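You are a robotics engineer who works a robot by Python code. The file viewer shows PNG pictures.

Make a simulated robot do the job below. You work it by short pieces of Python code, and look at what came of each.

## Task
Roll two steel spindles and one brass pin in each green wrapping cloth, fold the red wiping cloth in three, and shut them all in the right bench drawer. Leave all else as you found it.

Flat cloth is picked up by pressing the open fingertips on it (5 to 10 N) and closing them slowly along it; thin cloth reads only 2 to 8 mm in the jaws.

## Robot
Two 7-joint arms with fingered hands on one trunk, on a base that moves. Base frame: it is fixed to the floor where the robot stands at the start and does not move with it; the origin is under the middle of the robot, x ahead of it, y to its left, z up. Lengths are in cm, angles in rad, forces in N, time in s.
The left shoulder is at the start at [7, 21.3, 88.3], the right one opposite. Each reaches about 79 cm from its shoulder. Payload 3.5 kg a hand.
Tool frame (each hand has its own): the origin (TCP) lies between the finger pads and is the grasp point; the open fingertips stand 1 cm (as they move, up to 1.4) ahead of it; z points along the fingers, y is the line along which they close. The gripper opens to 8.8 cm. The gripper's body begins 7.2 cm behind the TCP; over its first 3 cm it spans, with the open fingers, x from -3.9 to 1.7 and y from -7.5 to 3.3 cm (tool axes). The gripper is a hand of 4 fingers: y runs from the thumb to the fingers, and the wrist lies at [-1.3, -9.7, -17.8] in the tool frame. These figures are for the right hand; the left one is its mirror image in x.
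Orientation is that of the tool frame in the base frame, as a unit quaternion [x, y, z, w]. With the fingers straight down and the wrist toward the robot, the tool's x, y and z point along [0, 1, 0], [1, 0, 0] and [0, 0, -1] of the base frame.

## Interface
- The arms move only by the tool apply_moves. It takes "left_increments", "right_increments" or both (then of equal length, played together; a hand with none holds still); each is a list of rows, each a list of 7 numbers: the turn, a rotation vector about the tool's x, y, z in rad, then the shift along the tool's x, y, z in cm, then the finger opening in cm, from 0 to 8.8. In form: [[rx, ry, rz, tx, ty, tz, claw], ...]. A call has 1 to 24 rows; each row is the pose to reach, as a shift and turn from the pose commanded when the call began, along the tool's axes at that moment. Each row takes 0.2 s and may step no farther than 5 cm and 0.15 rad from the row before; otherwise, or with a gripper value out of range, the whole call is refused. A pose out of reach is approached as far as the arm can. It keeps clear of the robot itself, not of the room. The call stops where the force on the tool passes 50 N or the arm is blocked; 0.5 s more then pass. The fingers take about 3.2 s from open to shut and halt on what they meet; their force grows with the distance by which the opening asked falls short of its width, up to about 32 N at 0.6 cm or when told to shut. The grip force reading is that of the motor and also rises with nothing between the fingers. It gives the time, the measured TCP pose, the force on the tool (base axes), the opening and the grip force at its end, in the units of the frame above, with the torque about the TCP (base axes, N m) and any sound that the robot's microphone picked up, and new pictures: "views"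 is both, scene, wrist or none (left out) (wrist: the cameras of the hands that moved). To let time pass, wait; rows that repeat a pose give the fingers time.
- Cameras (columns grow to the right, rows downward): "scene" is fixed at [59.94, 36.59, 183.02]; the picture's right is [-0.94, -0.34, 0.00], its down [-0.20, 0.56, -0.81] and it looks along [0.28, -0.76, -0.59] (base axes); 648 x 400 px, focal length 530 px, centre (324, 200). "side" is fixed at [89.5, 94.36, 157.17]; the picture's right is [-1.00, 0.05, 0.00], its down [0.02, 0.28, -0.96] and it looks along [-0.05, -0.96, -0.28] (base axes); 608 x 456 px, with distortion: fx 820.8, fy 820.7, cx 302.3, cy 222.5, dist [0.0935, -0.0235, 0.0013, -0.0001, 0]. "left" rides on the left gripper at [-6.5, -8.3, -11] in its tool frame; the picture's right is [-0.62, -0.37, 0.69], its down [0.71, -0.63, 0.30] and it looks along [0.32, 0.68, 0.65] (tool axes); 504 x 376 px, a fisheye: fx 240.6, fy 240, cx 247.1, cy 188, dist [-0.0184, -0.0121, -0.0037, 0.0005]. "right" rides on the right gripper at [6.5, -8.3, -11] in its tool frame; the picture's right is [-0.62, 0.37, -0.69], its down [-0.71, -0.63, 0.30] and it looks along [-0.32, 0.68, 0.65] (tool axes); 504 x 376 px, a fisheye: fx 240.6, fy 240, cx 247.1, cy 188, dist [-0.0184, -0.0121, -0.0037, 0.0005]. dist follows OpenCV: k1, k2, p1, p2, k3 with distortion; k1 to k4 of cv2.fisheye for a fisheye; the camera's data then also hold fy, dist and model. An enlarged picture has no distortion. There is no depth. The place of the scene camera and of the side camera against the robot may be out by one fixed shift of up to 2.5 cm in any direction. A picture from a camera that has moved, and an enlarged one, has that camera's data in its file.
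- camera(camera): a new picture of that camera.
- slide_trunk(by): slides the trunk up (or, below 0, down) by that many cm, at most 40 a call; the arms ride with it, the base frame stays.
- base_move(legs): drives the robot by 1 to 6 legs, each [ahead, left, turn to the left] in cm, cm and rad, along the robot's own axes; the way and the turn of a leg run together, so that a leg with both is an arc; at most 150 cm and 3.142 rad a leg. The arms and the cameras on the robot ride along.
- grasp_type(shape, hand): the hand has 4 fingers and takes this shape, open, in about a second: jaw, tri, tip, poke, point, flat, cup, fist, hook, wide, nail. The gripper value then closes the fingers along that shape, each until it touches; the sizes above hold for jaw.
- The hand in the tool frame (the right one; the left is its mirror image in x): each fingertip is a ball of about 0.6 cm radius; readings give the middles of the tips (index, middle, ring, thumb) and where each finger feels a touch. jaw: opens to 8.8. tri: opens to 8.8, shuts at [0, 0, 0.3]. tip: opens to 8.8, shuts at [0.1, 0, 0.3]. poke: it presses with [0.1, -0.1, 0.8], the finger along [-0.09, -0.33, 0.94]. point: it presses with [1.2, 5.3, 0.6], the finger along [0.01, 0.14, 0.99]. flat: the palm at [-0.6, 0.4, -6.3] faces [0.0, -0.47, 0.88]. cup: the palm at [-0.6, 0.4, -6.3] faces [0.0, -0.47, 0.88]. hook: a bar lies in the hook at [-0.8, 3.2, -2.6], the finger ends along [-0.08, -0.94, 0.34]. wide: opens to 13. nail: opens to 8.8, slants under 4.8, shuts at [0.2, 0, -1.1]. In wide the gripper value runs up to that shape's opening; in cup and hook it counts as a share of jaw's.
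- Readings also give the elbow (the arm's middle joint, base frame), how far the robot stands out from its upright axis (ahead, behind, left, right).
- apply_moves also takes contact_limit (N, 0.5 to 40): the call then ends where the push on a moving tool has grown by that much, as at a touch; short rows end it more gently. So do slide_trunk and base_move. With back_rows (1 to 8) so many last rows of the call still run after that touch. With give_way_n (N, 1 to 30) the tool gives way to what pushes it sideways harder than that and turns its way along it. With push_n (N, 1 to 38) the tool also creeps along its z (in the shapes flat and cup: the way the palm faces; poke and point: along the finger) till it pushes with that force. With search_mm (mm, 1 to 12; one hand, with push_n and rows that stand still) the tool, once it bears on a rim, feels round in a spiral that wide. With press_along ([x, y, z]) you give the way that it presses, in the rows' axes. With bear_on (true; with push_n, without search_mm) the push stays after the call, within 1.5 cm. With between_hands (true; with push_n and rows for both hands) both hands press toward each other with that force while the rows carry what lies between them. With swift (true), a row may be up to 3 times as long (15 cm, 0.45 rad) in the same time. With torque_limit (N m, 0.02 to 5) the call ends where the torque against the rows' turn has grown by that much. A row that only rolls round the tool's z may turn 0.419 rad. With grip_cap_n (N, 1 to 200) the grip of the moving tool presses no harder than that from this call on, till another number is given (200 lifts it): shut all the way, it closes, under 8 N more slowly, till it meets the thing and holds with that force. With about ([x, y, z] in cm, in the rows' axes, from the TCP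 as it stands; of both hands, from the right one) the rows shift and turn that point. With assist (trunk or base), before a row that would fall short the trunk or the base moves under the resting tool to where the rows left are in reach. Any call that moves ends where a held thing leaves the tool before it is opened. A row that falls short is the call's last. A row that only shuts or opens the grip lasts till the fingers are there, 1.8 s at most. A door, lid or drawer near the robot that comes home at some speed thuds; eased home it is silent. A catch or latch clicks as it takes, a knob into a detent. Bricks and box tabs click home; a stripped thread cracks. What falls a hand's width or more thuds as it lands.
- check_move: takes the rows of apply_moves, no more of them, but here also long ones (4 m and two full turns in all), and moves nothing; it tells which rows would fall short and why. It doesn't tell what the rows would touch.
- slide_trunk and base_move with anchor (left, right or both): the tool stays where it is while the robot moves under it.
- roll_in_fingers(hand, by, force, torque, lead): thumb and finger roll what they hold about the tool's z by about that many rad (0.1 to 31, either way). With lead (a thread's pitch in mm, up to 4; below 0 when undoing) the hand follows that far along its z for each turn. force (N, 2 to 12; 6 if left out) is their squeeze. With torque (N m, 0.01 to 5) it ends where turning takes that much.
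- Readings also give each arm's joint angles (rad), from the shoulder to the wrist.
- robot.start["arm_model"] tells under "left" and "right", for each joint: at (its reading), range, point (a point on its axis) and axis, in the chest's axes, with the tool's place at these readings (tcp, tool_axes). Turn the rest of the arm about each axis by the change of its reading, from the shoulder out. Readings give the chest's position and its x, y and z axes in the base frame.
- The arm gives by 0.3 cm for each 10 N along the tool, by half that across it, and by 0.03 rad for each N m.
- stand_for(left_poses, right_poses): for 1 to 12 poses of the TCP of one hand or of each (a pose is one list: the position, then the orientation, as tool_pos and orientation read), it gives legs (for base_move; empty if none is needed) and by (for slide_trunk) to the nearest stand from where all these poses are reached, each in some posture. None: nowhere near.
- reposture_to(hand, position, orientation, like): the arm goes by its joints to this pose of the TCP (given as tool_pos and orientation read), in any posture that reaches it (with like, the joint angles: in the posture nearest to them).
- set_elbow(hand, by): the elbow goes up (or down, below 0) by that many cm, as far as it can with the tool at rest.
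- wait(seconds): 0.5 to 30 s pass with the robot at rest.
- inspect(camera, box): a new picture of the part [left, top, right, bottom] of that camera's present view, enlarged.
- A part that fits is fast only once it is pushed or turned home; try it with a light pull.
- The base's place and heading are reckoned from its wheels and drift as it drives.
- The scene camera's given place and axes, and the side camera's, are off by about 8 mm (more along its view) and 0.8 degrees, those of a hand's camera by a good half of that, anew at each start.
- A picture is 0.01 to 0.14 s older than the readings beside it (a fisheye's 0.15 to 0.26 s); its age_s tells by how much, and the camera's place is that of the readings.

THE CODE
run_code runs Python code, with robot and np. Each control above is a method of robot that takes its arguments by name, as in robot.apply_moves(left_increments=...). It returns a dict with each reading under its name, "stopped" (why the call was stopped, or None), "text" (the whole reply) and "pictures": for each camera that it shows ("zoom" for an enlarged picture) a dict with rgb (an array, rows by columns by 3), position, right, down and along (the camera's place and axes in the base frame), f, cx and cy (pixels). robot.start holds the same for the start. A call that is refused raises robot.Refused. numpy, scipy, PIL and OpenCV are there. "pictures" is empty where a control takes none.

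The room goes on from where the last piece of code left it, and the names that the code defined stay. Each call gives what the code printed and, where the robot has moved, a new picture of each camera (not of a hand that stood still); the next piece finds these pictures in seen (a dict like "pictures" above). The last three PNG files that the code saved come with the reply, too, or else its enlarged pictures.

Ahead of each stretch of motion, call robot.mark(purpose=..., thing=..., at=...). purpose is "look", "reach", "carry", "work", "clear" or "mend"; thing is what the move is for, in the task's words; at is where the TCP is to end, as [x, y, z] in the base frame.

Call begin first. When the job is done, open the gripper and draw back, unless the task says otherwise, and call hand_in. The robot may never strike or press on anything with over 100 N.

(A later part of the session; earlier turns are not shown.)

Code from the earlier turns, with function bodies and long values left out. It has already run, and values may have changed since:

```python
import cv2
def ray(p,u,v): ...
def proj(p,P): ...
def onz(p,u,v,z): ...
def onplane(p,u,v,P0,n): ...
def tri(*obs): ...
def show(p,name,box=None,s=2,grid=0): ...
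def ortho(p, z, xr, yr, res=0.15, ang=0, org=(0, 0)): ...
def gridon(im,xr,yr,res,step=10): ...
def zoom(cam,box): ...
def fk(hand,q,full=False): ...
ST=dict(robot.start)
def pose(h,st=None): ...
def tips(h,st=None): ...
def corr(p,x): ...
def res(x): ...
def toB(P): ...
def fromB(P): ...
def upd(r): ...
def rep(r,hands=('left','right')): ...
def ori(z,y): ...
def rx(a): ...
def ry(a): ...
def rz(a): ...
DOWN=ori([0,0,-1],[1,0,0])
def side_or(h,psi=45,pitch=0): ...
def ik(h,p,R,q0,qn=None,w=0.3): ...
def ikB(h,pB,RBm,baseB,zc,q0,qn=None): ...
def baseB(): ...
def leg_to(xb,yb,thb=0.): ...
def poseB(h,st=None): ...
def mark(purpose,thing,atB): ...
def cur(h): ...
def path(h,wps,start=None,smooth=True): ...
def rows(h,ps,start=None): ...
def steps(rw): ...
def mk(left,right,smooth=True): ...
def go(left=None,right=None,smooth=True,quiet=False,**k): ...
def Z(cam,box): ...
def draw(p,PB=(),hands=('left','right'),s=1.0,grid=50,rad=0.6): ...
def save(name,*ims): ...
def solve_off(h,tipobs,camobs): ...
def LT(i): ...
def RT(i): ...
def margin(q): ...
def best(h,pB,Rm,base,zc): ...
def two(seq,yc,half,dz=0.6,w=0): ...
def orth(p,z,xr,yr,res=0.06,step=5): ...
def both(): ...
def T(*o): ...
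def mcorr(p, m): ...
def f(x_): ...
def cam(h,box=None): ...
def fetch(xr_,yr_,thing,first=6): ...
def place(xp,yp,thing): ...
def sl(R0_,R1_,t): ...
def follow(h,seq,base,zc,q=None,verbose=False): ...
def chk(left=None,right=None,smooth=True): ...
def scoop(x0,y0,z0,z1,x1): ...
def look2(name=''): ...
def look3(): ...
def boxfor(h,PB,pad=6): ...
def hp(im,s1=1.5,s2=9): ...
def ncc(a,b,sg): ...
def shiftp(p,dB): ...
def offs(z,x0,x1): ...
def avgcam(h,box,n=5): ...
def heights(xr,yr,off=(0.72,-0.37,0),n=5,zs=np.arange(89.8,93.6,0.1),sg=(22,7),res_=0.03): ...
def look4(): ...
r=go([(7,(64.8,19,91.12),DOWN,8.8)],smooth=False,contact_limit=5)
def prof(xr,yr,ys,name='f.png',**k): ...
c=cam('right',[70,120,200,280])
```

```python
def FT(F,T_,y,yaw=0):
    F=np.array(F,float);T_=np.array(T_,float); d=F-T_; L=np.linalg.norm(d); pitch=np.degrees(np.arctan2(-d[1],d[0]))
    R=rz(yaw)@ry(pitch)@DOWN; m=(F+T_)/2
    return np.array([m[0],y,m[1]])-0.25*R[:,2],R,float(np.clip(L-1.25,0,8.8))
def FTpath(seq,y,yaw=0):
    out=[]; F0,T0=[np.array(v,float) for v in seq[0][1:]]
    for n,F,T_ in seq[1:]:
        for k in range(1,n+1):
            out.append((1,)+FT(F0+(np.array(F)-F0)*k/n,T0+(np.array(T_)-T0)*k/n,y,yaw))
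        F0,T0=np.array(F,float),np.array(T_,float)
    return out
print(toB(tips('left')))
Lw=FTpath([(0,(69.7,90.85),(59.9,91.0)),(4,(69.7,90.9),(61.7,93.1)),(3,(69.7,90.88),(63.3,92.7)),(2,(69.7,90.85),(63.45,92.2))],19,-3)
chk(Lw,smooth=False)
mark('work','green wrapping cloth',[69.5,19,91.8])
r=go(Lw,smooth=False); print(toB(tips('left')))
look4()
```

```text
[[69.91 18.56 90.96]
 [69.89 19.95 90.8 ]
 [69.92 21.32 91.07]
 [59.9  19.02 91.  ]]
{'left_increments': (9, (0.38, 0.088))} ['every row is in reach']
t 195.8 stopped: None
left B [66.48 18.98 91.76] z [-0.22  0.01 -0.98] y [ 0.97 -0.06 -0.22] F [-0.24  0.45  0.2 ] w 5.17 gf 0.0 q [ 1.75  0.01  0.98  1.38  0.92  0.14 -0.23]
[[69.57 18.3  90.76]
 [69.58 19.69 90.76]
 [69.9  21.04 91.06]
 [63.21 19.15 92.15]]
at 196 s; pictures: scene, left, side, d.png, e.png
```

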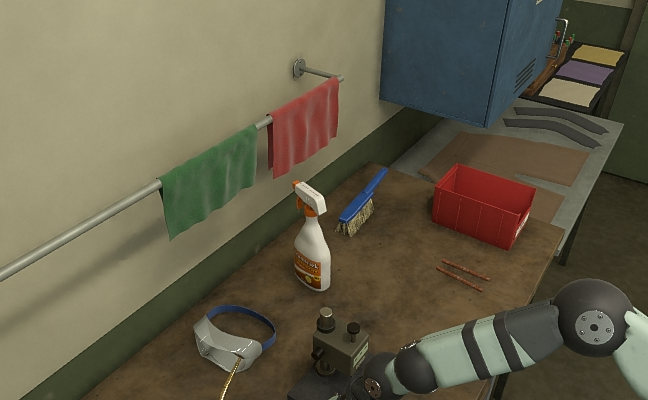

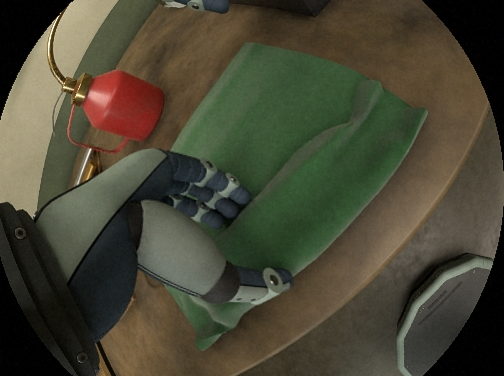

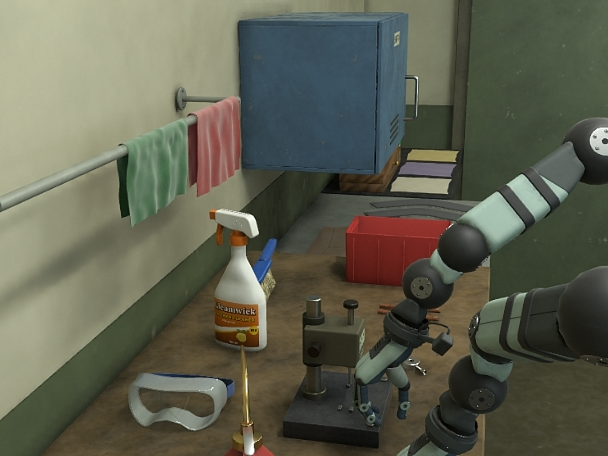

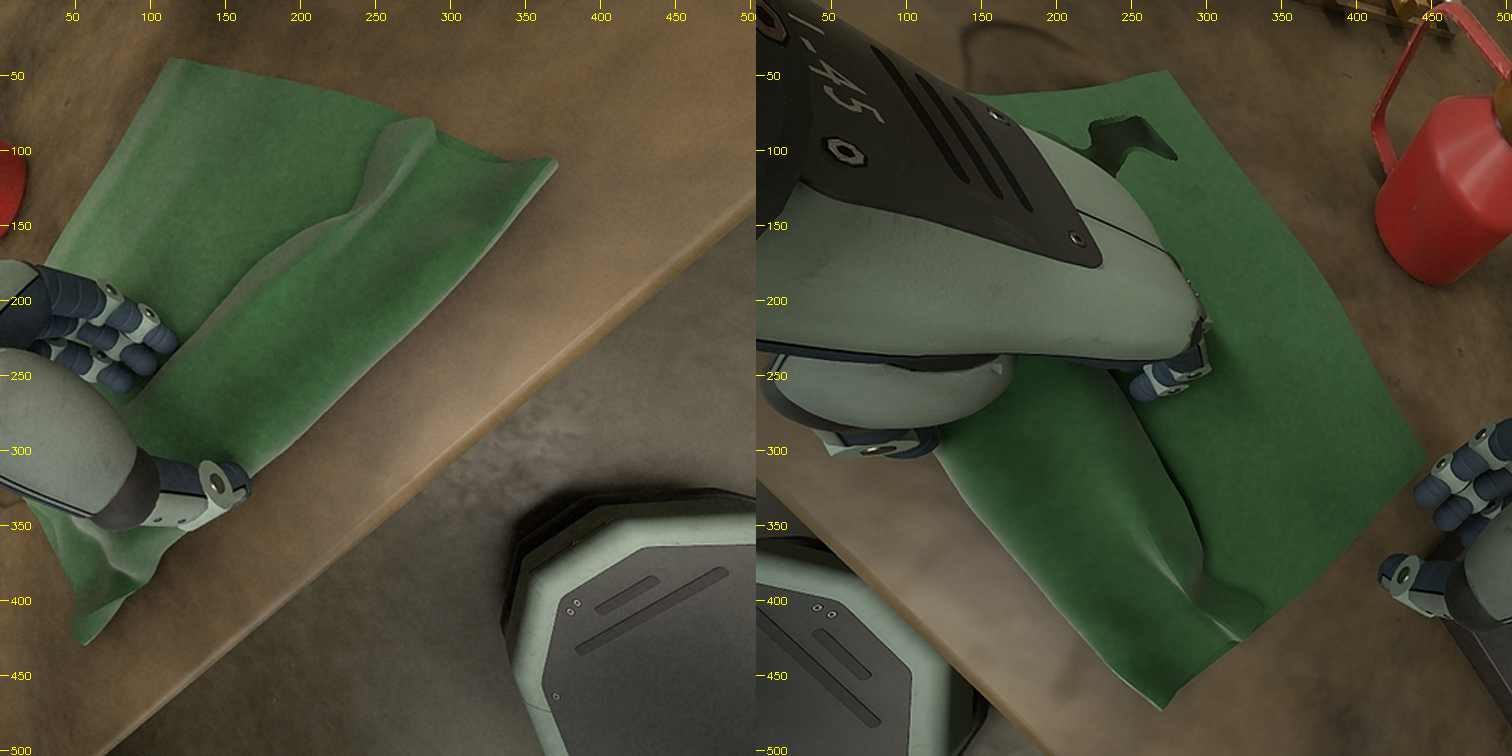

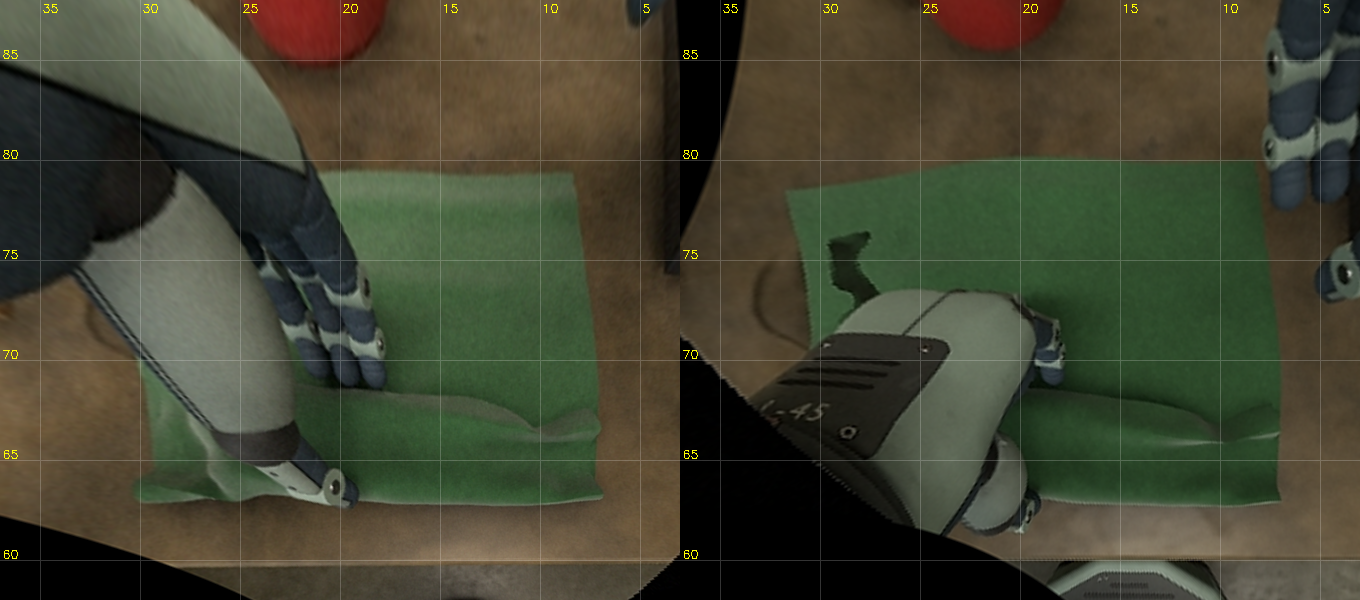

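```python
print(cur('left'),cur('right'),baseB())
```

```text
(array([66.48, 18.98, 91.76]), array([[ 0.06,  0.97, -0.22],
       [ 1.  , -0.06,  0.01],
       [ 0.  , -0.22, -0.98]]), 5.17) (array([73.99,  7.56, 98.76]), array([[-0.21,  0.95, -0.23],
       [ 0.98,  0.21, -0.05],
       [ 0.  , -0.24, -0.97]]), 2.21) [12.82 19.54 -0.  ]
at 196 s; pictures: none, as the robot has not moved
```

```python
look4()
print(np.round([toB(t) for t in tips('left')],2))
```

```text
[[69.57 18.3  90.76]
 [69.58 19.69 90.76]
 [69.9  21.04 91.06]
 [63.21 19.15 92.15]]
at 196 s; pictures: d.png, e.png
```

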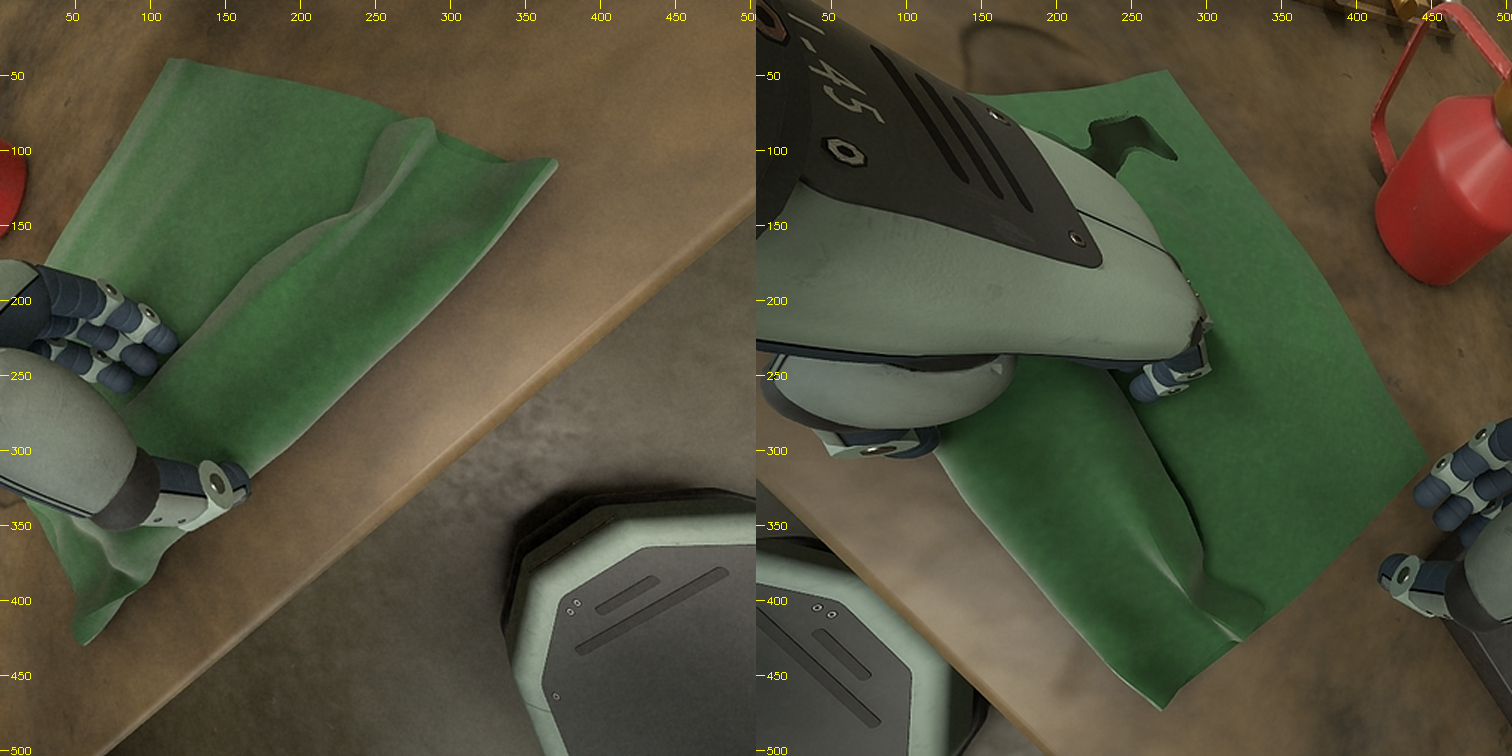

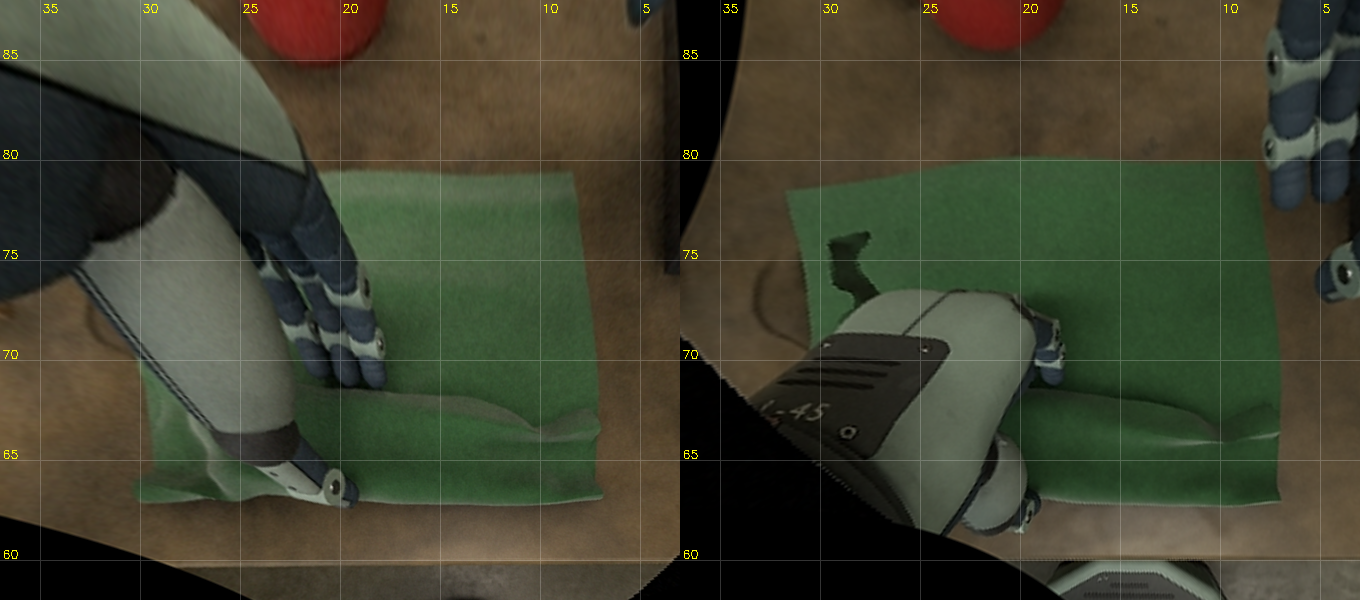

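```python
mark('work','green wrapping cloth',[67.7,19,91.7])
P=FTpath([(0,(69.6,90.85),(63.3,92.1)),(1,(69.6,90.85),(63.6,91.95)),(4,(70.6,90.85),(65.6,91.95))],19,-3)
r=go(P,smooth=False)
print(np.round([toB(t) for t in tips('left')],2))
look4()
```

```text
t 197.2 stopped: None
left B [68.35 18.99 91.89] z [-0.21  0.01 -0.98] y [ 0.98 -0.05 -0.21] F [1.46 0.01 4.6 ] w 3.23 gf 4.1 q [ 1.72  0.    0.99  1.28  0.93  0.11 -0.29]
[[70.18 18.5  91.24]
 [70.41 19.8  91.27]
 [70.32 21.09 91.51]
 [66.57 19.16 92.16]]
at 198 s; pictures: scene, left, side, d.png, e.png
```

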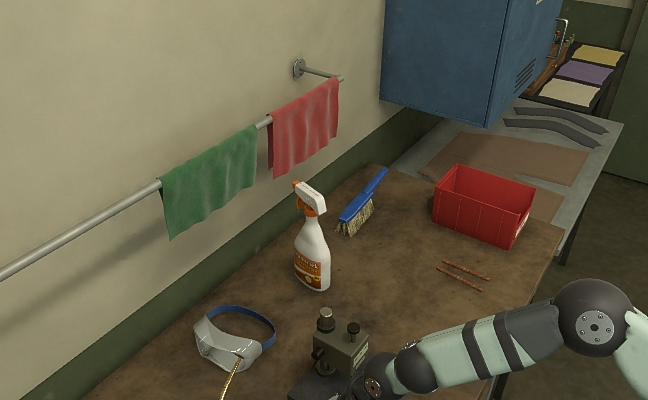

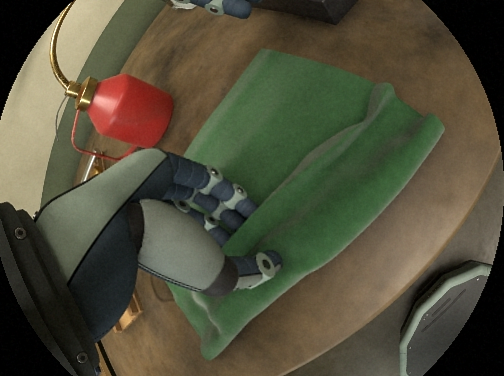

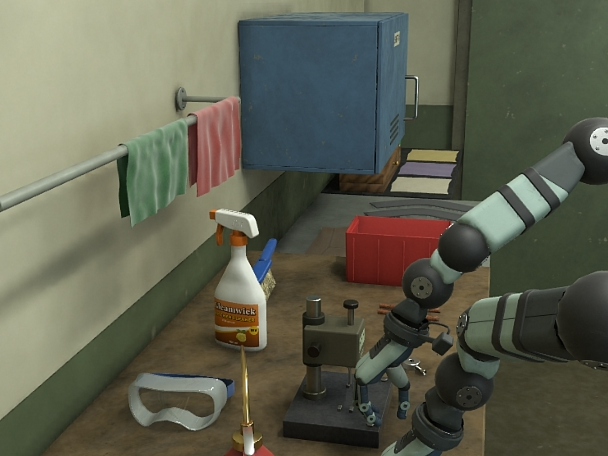

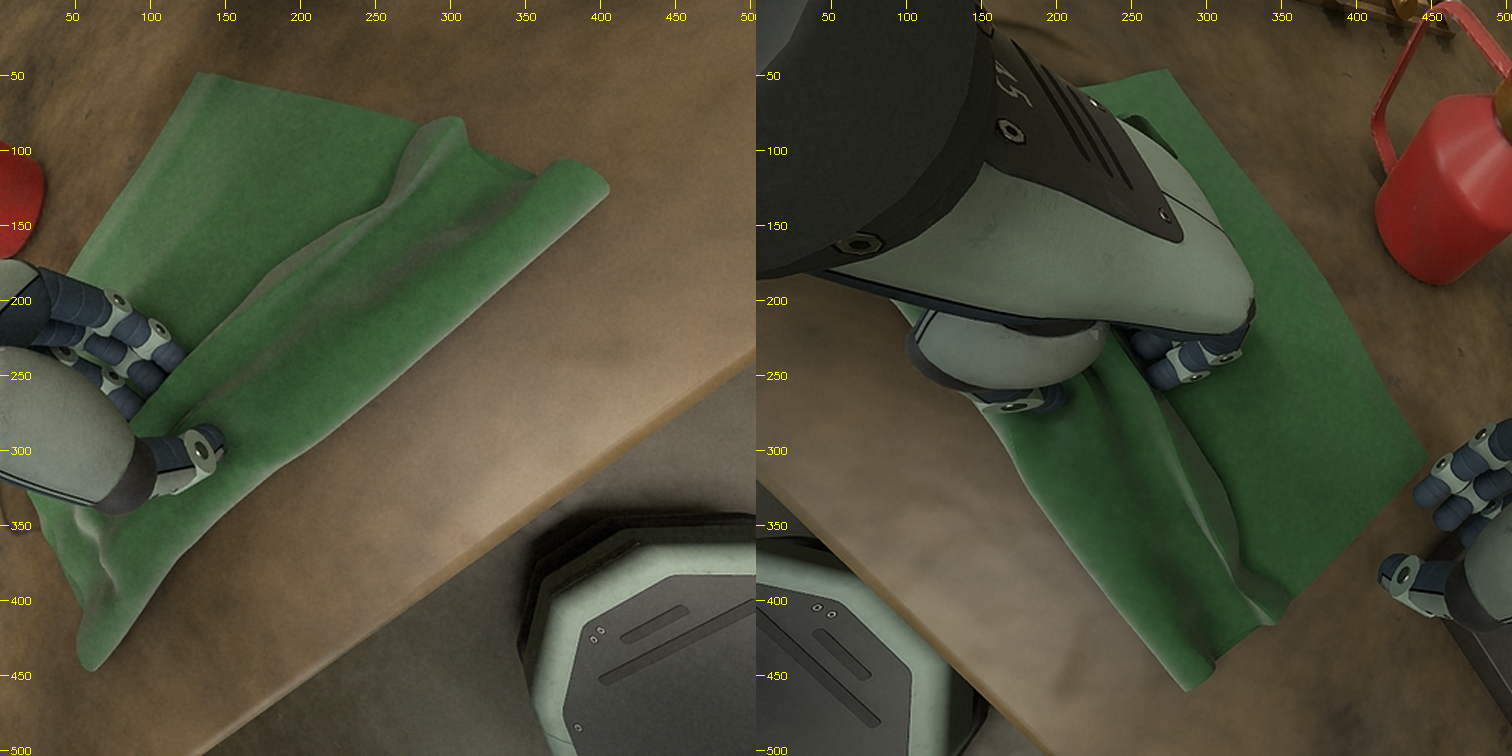

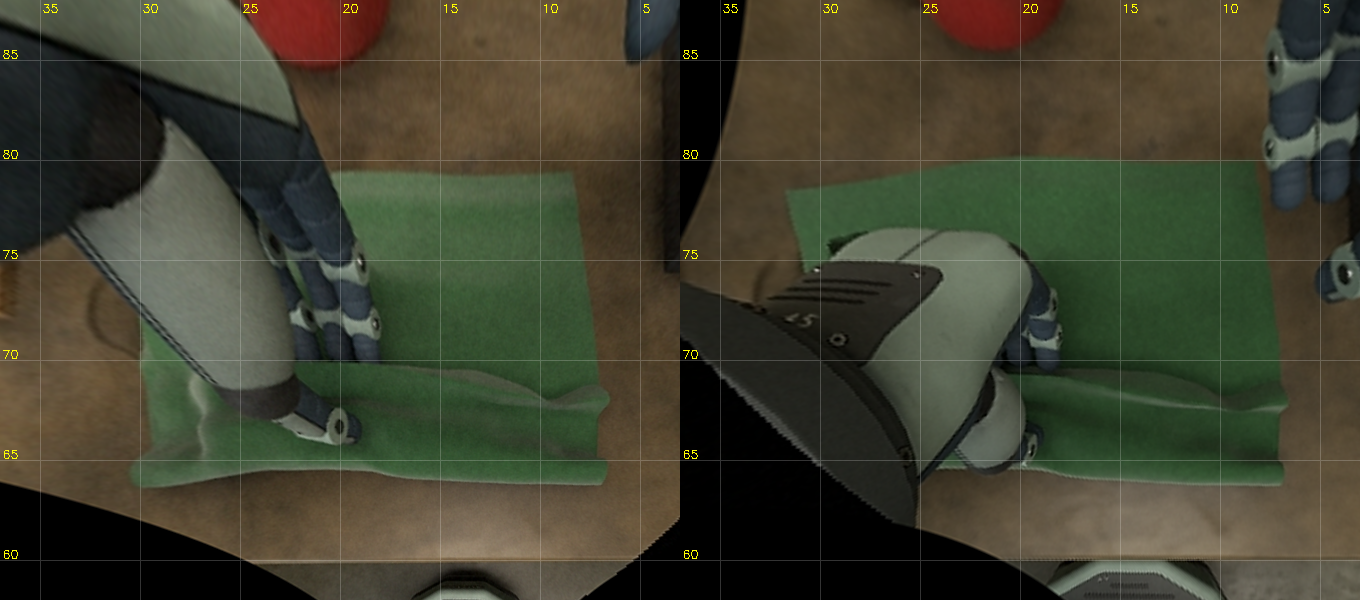

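```python
c=cam('right',[120,130,240,270]); b=cam('left',[220,70,400,270]); save('d.png',draw(b,s=1.5,hands=()),draw(c,s=1.5,hands=()))
prof((61,75),(8,18),[16.5,14,12,9])
```

```text
at 198 s; pictures: d.png, f.png
```

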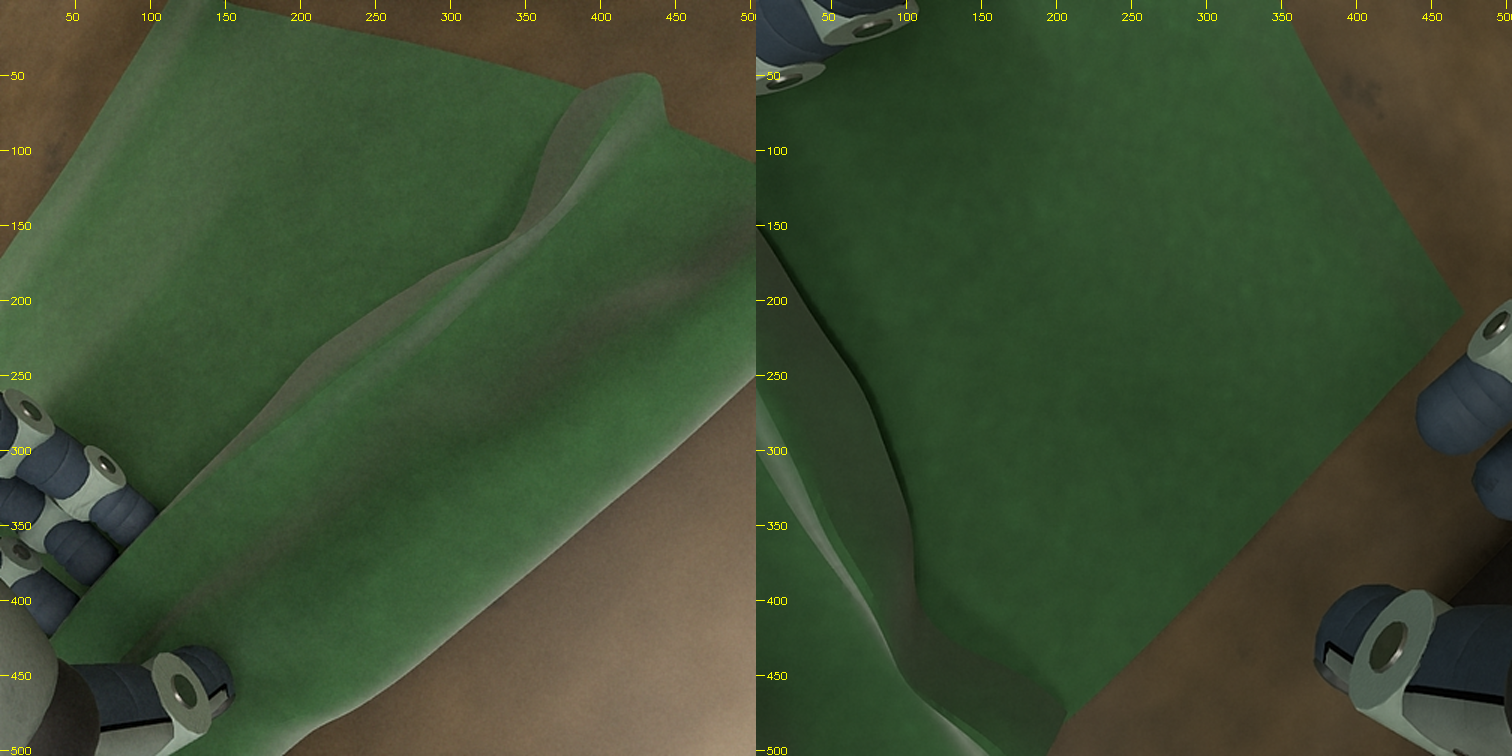

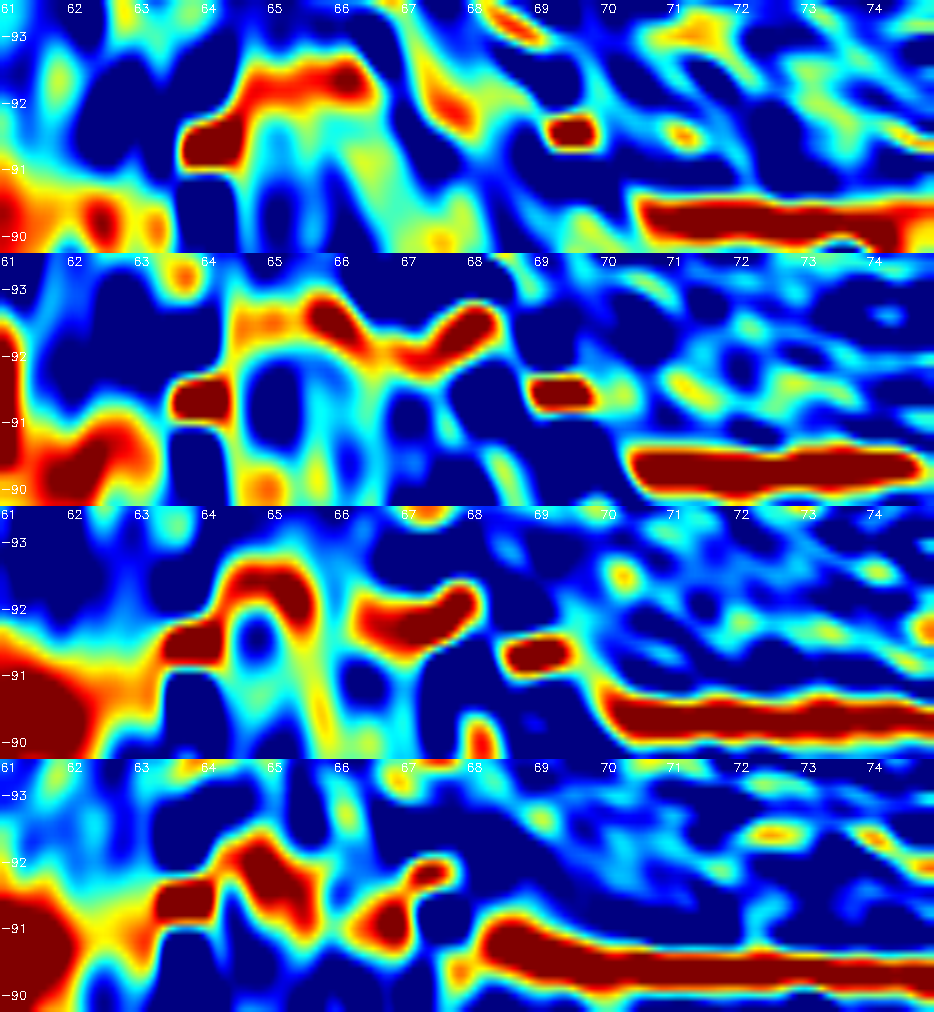

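```python
r=go([(2,)+FT((70.7,90.55),(65.6,92.05),19,-3),(3,)+FT((71.7,90.7),(66.0,92.1),19,-3)],smooth=False)
print(np.round([toB(t) for t in tips('left')],2))
look4(); prof((61,75),(8,18),[16.5,14,12,9])
```

```text
t 199.8 stopped: None
left B [68.74 18.98 91.65] z [-0.24  0.01 -0.97] y [ 0.97 -0.05 -0.24] F [-0.26 -0.18  4.2 ] w 4.9 gf 8.6 q [ 1.71 -0.02  0.98  1.21  0.92  0.05 -0.32]
[[71.39 18.31 90.66]
 [71.53 19.79 90.7 ]
 [71.67 21.15 90.96]
 [65.42 19.15 92.16]]
at 201 s; pictures: scene, left, side, d.png, e.png, f.png
```

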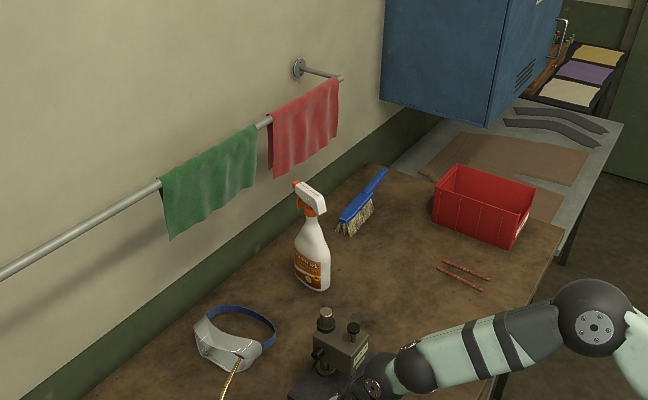

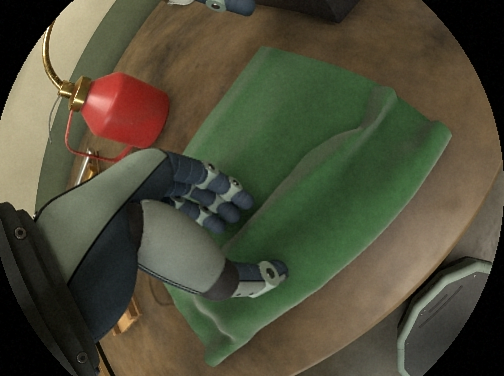

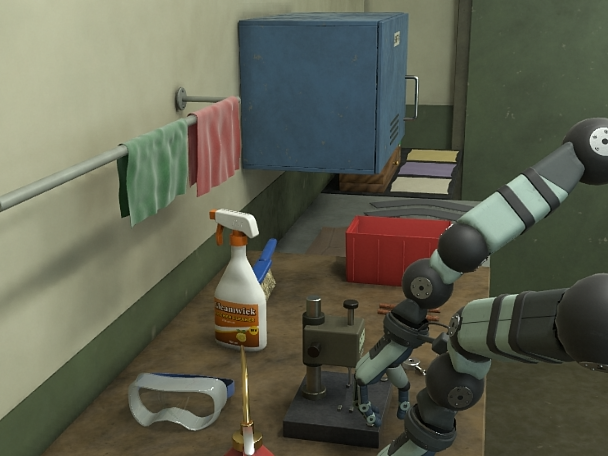

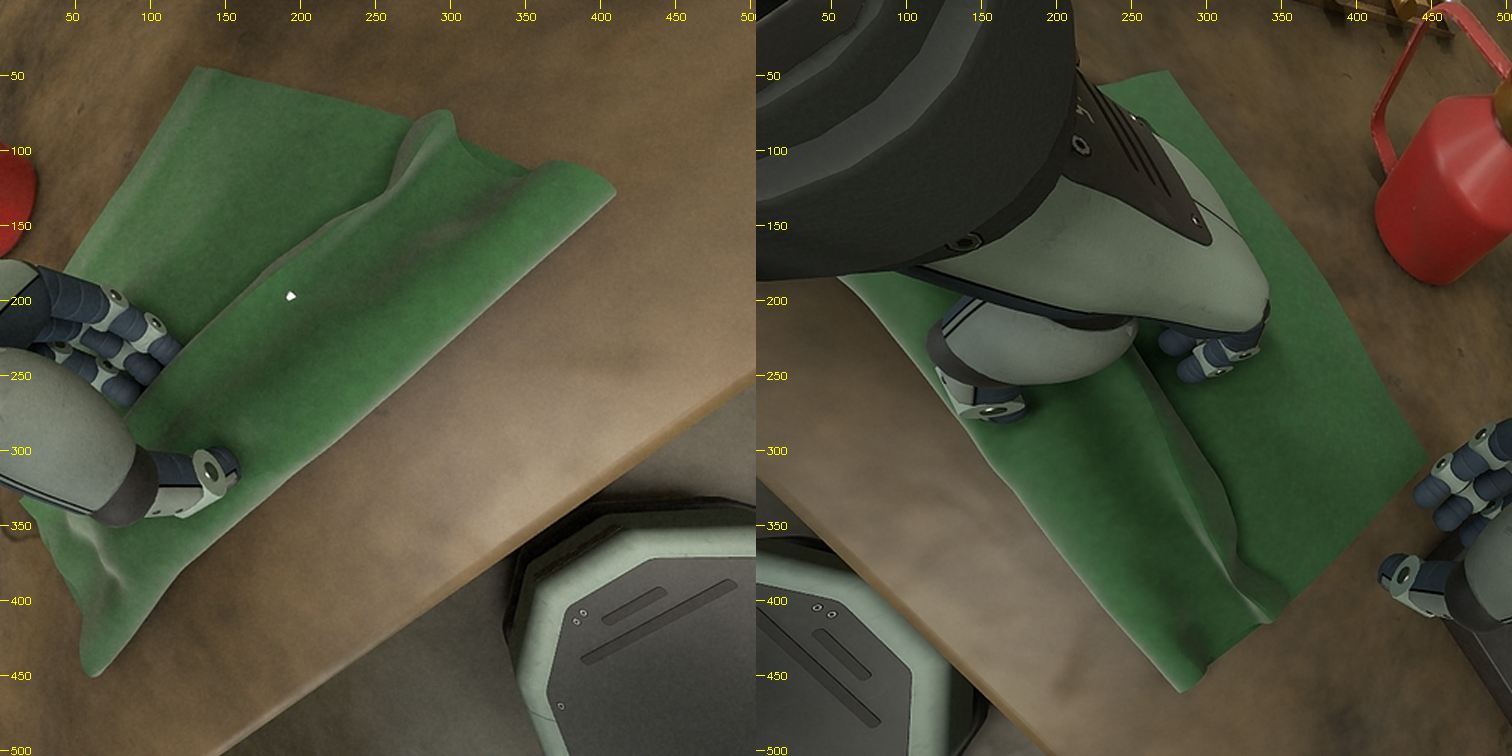

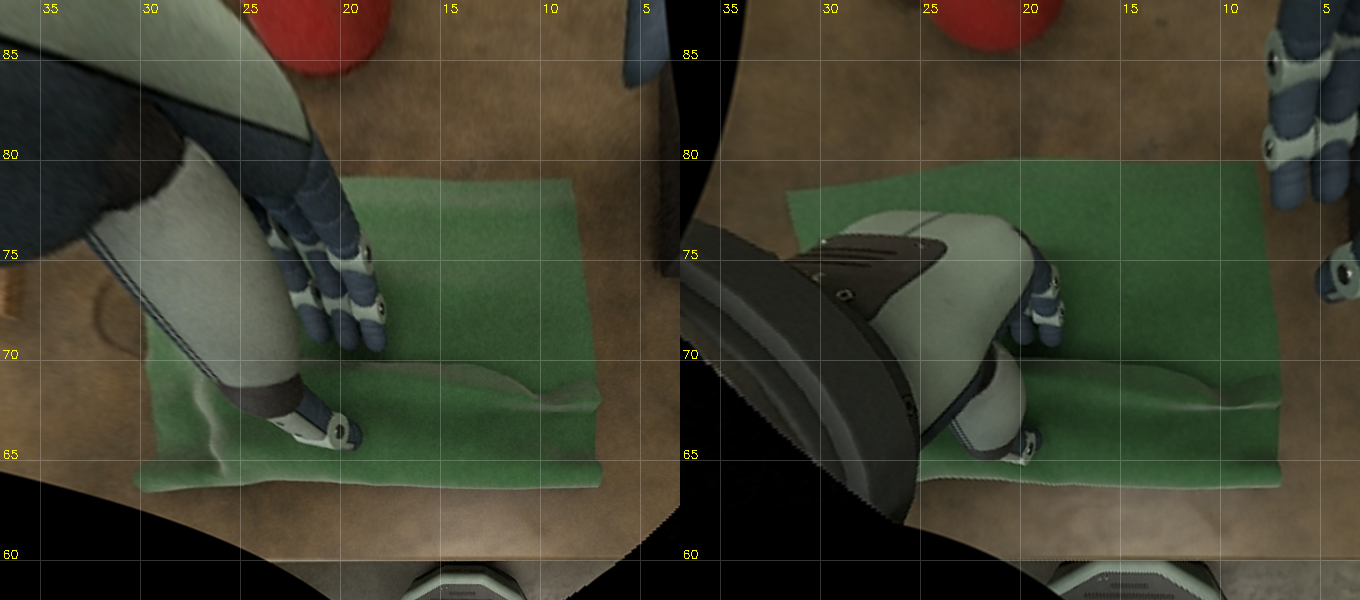

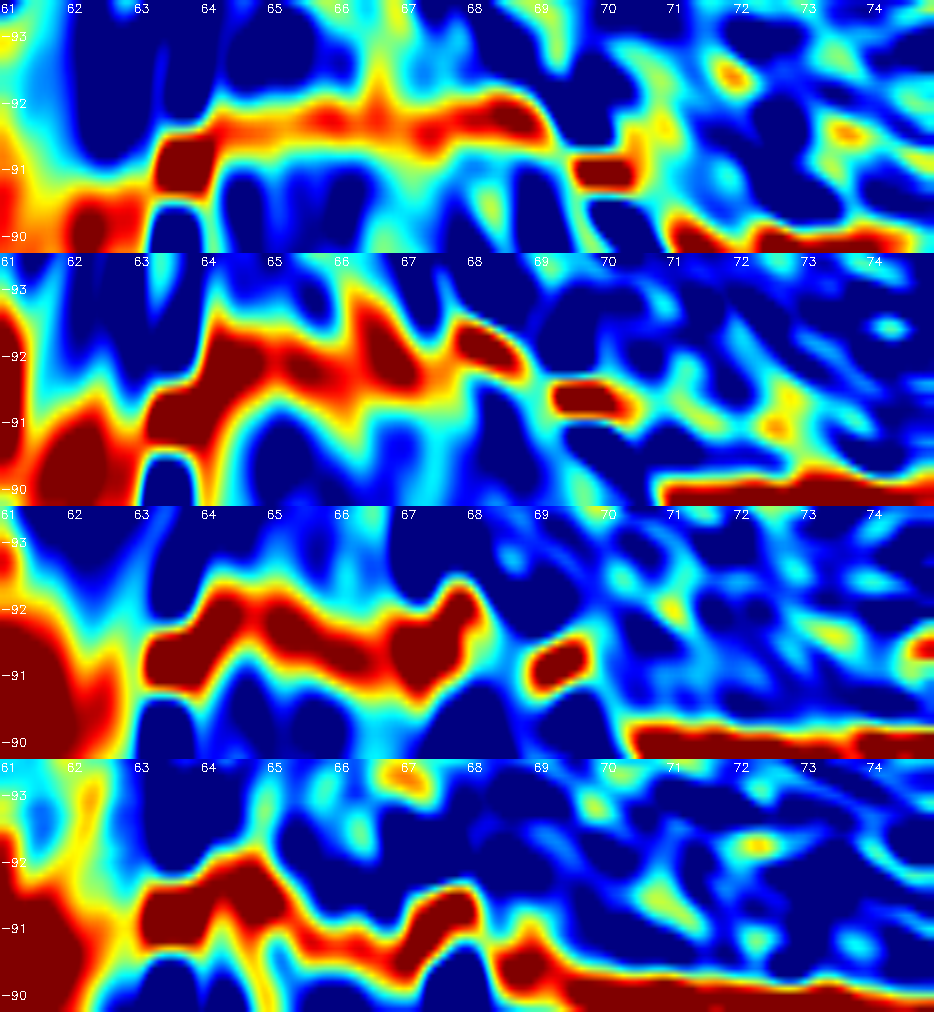

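```python
P=FTpath([(0,(71.6,90.7),(66.0,92.1)),(6,(71.55,90.7),(68.5,92.15))],19,-3)
print([round(p[3],2) for p in P])
r=go(P,smooth=False)
print(np.round([toB(t) for t in tips('left')],2))
look4(); prof((61,75),(8,18),[16.5,14,12,9])
```

```text
[4.11, 3.71, 3.3, 2.91, 2.51, 2.13]
t 202.2 stopped: None
left B [70.25 18.99 91.61] z [-0.42  0.02 -0.91] y [ 0.9  -0.05 -0.43] F [-0.08 -0.44  3.2 ] w 2.45 gf 4.9 q [ 1.64 -0.19  0.88  0.74  0.98 -0.37 -0.53]
left_touch [None, None, None, [-0.02, -1.7, 0.79]]
['left_touch: [-, -, -, [-0.02, -1.7, 0.79]]']
[[71.54 18.38 90.7 ]
 [71.61 19.79 90.64]
 [71.93 21.18 90.83]
 [68.32 19.1  92.23]]
at 203 s; pictures: scene, left, side, d.png, e.png, f.png
```

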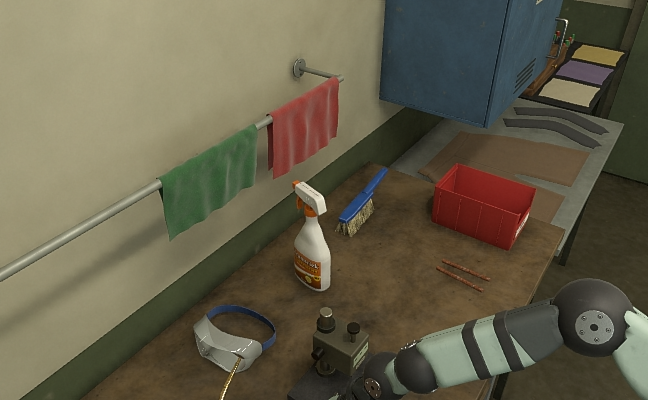

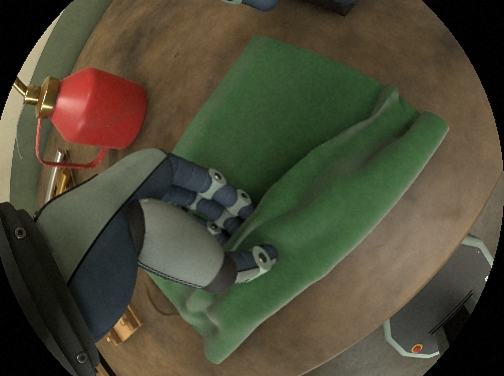

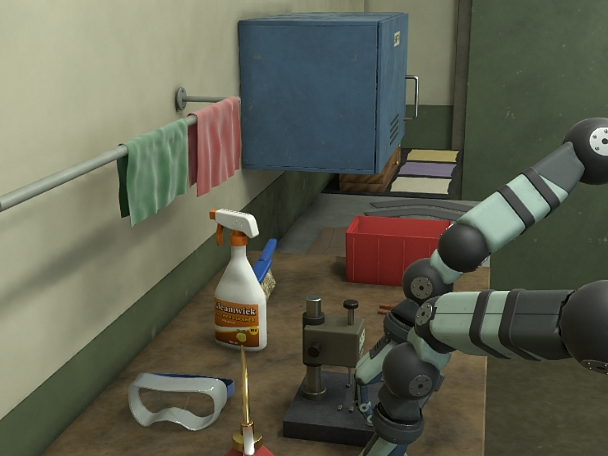

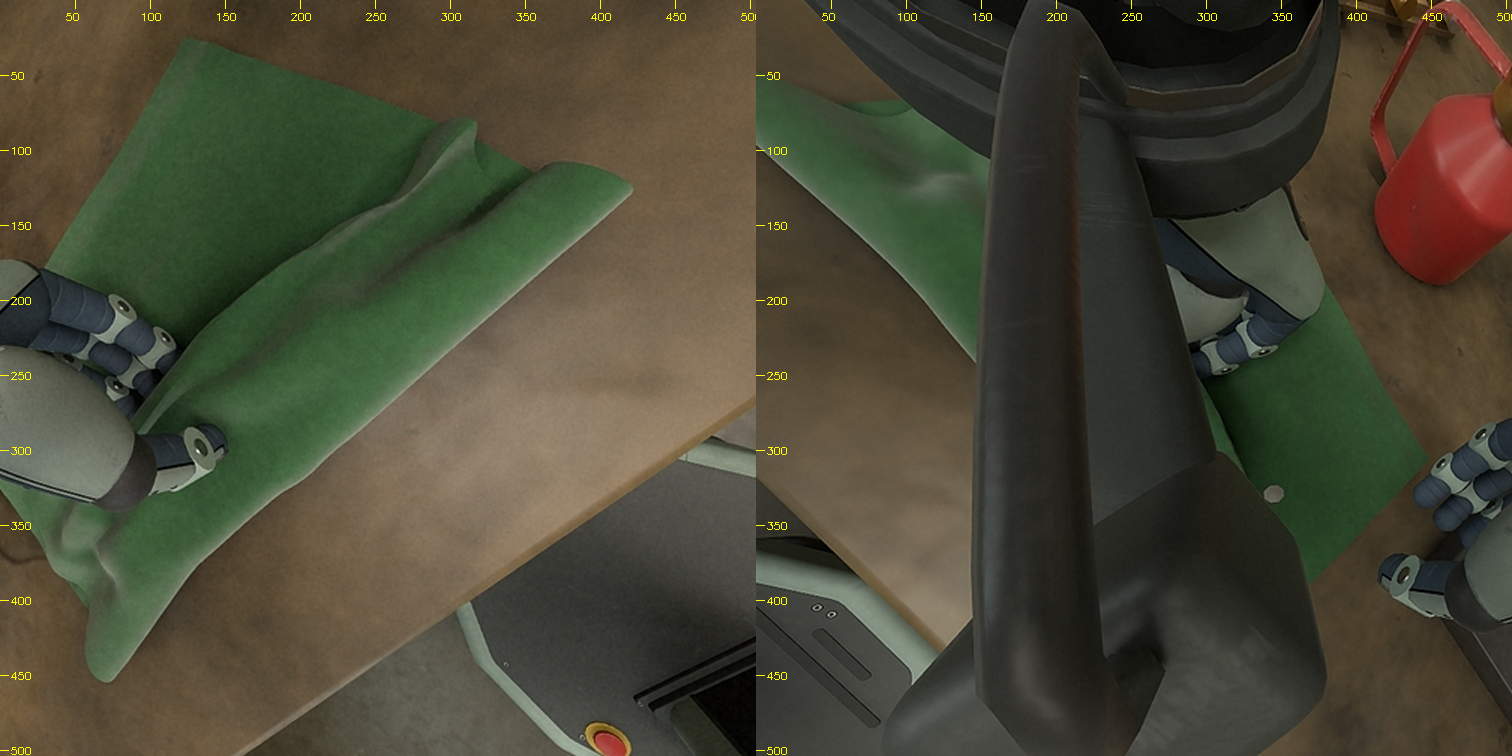

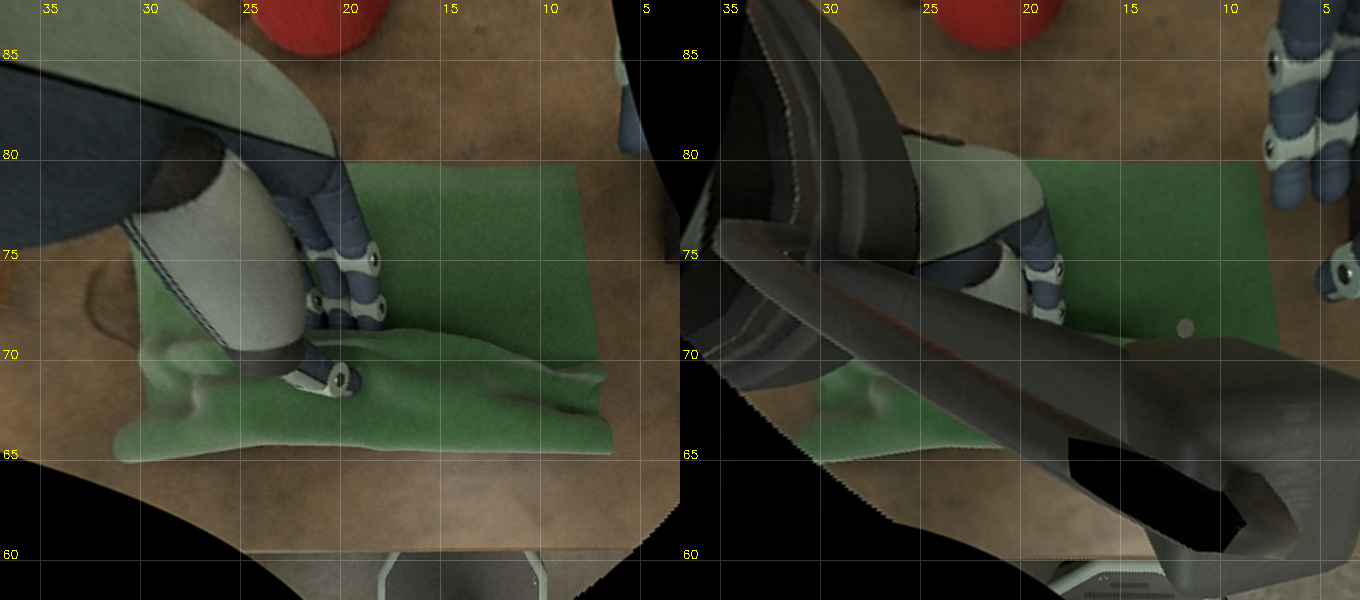

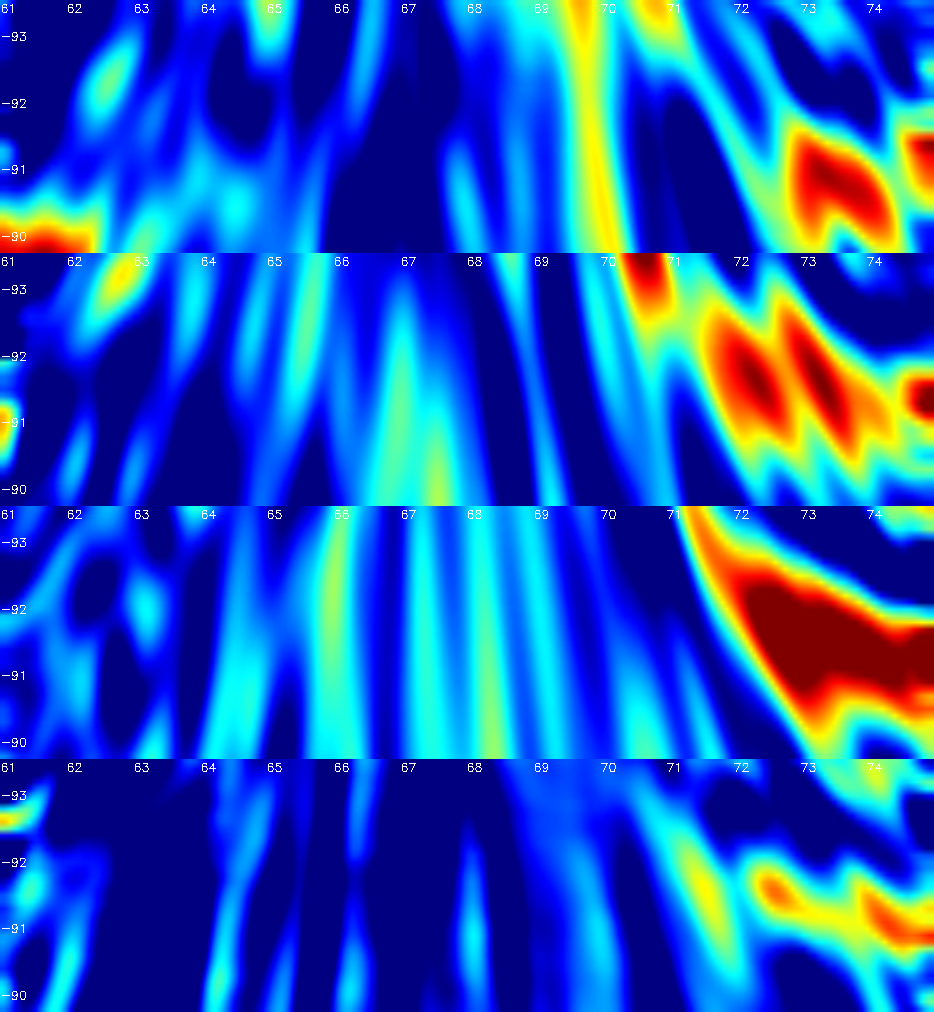

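```python
pl=cam('left'); pr=cam('right'); print(toB(pl['position']),toB(pr['position']))
P=FTpath([(0,(71.55,90.7),(68.5,92.15)),(2,(72.35,90.8),(69.95,92.15))],19,-3)
print([(np.round(p[1],2),round(p[3],2)) for p in P])
P2=P+[(4,)+(FT((74.4,91.4),(71.7,92.1),19,-3)[:2])+(P[-1][3],)]
chk(P2,None)
```

```text
[ 67.27  12.86 104.79] [ 67.25  12.69 111.38]
[(array([70.7 , 18.99, 91.67]), 1.81), (array([71.27, 18.99, 91.69]), 1.5)]
{'left_increments': (6, (0.57, 0.065))} ['every row is in reach']
at 203 s; pictures: scene, side
```

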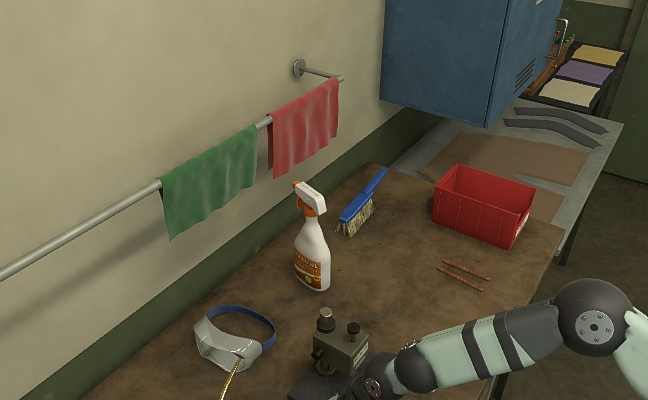

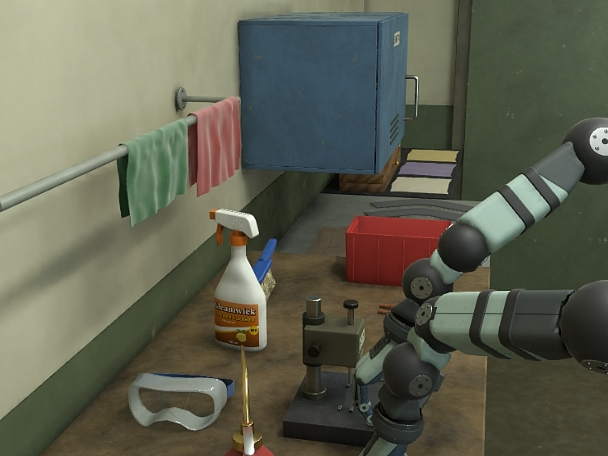

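```python
print(ST['right_force'] if 'right_force' in ST else [k for k in ST if 'right' in k])
mark('work','green wrapping cloth',[73.1,19,92])
pR,RR,wR=cur('right')
r=go(P2,[(6,pR+[0.5,-1.0,3.0],RR,2.2)],smooth=False)
print(np.round([toB(t) for t in tips('left')],2))
look4()
```

```text
['right_tool_pos', 'right_orientation', 'right_wrist_force', 'right_torque', 'right_grip_width', 'right_grip_force', 'right_shape', 'right_fingertips', 'right_joint angles', 'right_elbow', "right joints allow a turn about the tool's z of", 'right_mean force', 'stopped in row 6 (right hand)']
t 205.2 stopped: None
left B [73.01 19.01 91.85] z [-0.25  0.02 -0.97] y [ 0.97 -0.05 -0.25] F [-0.08  0.29  0.6 ] w 1.53 gf 0.0 q [ 1.71 -0.16  0.77  0.94  0.78 -0.2  -0.34]
right B [ 74.49   6.5  101.78] z [-0.23 -0.05 -0.97] y [ 0.95  0.21 -0.24] F [-0.9  -0.47 -0.3 ] w 2.21 gf 0.0 q [ 2.09  0.12  0.5   1.29  0.46 -0.38 -0.44]
[[74.3  18.45 91.18]
 [74.31 19.88 91.16]
 [74.49 21.22 91.54]
 [71.69 19.1  91.95]]
at 206 s; pictures: scene, right, left, side, d.png, e.png
```

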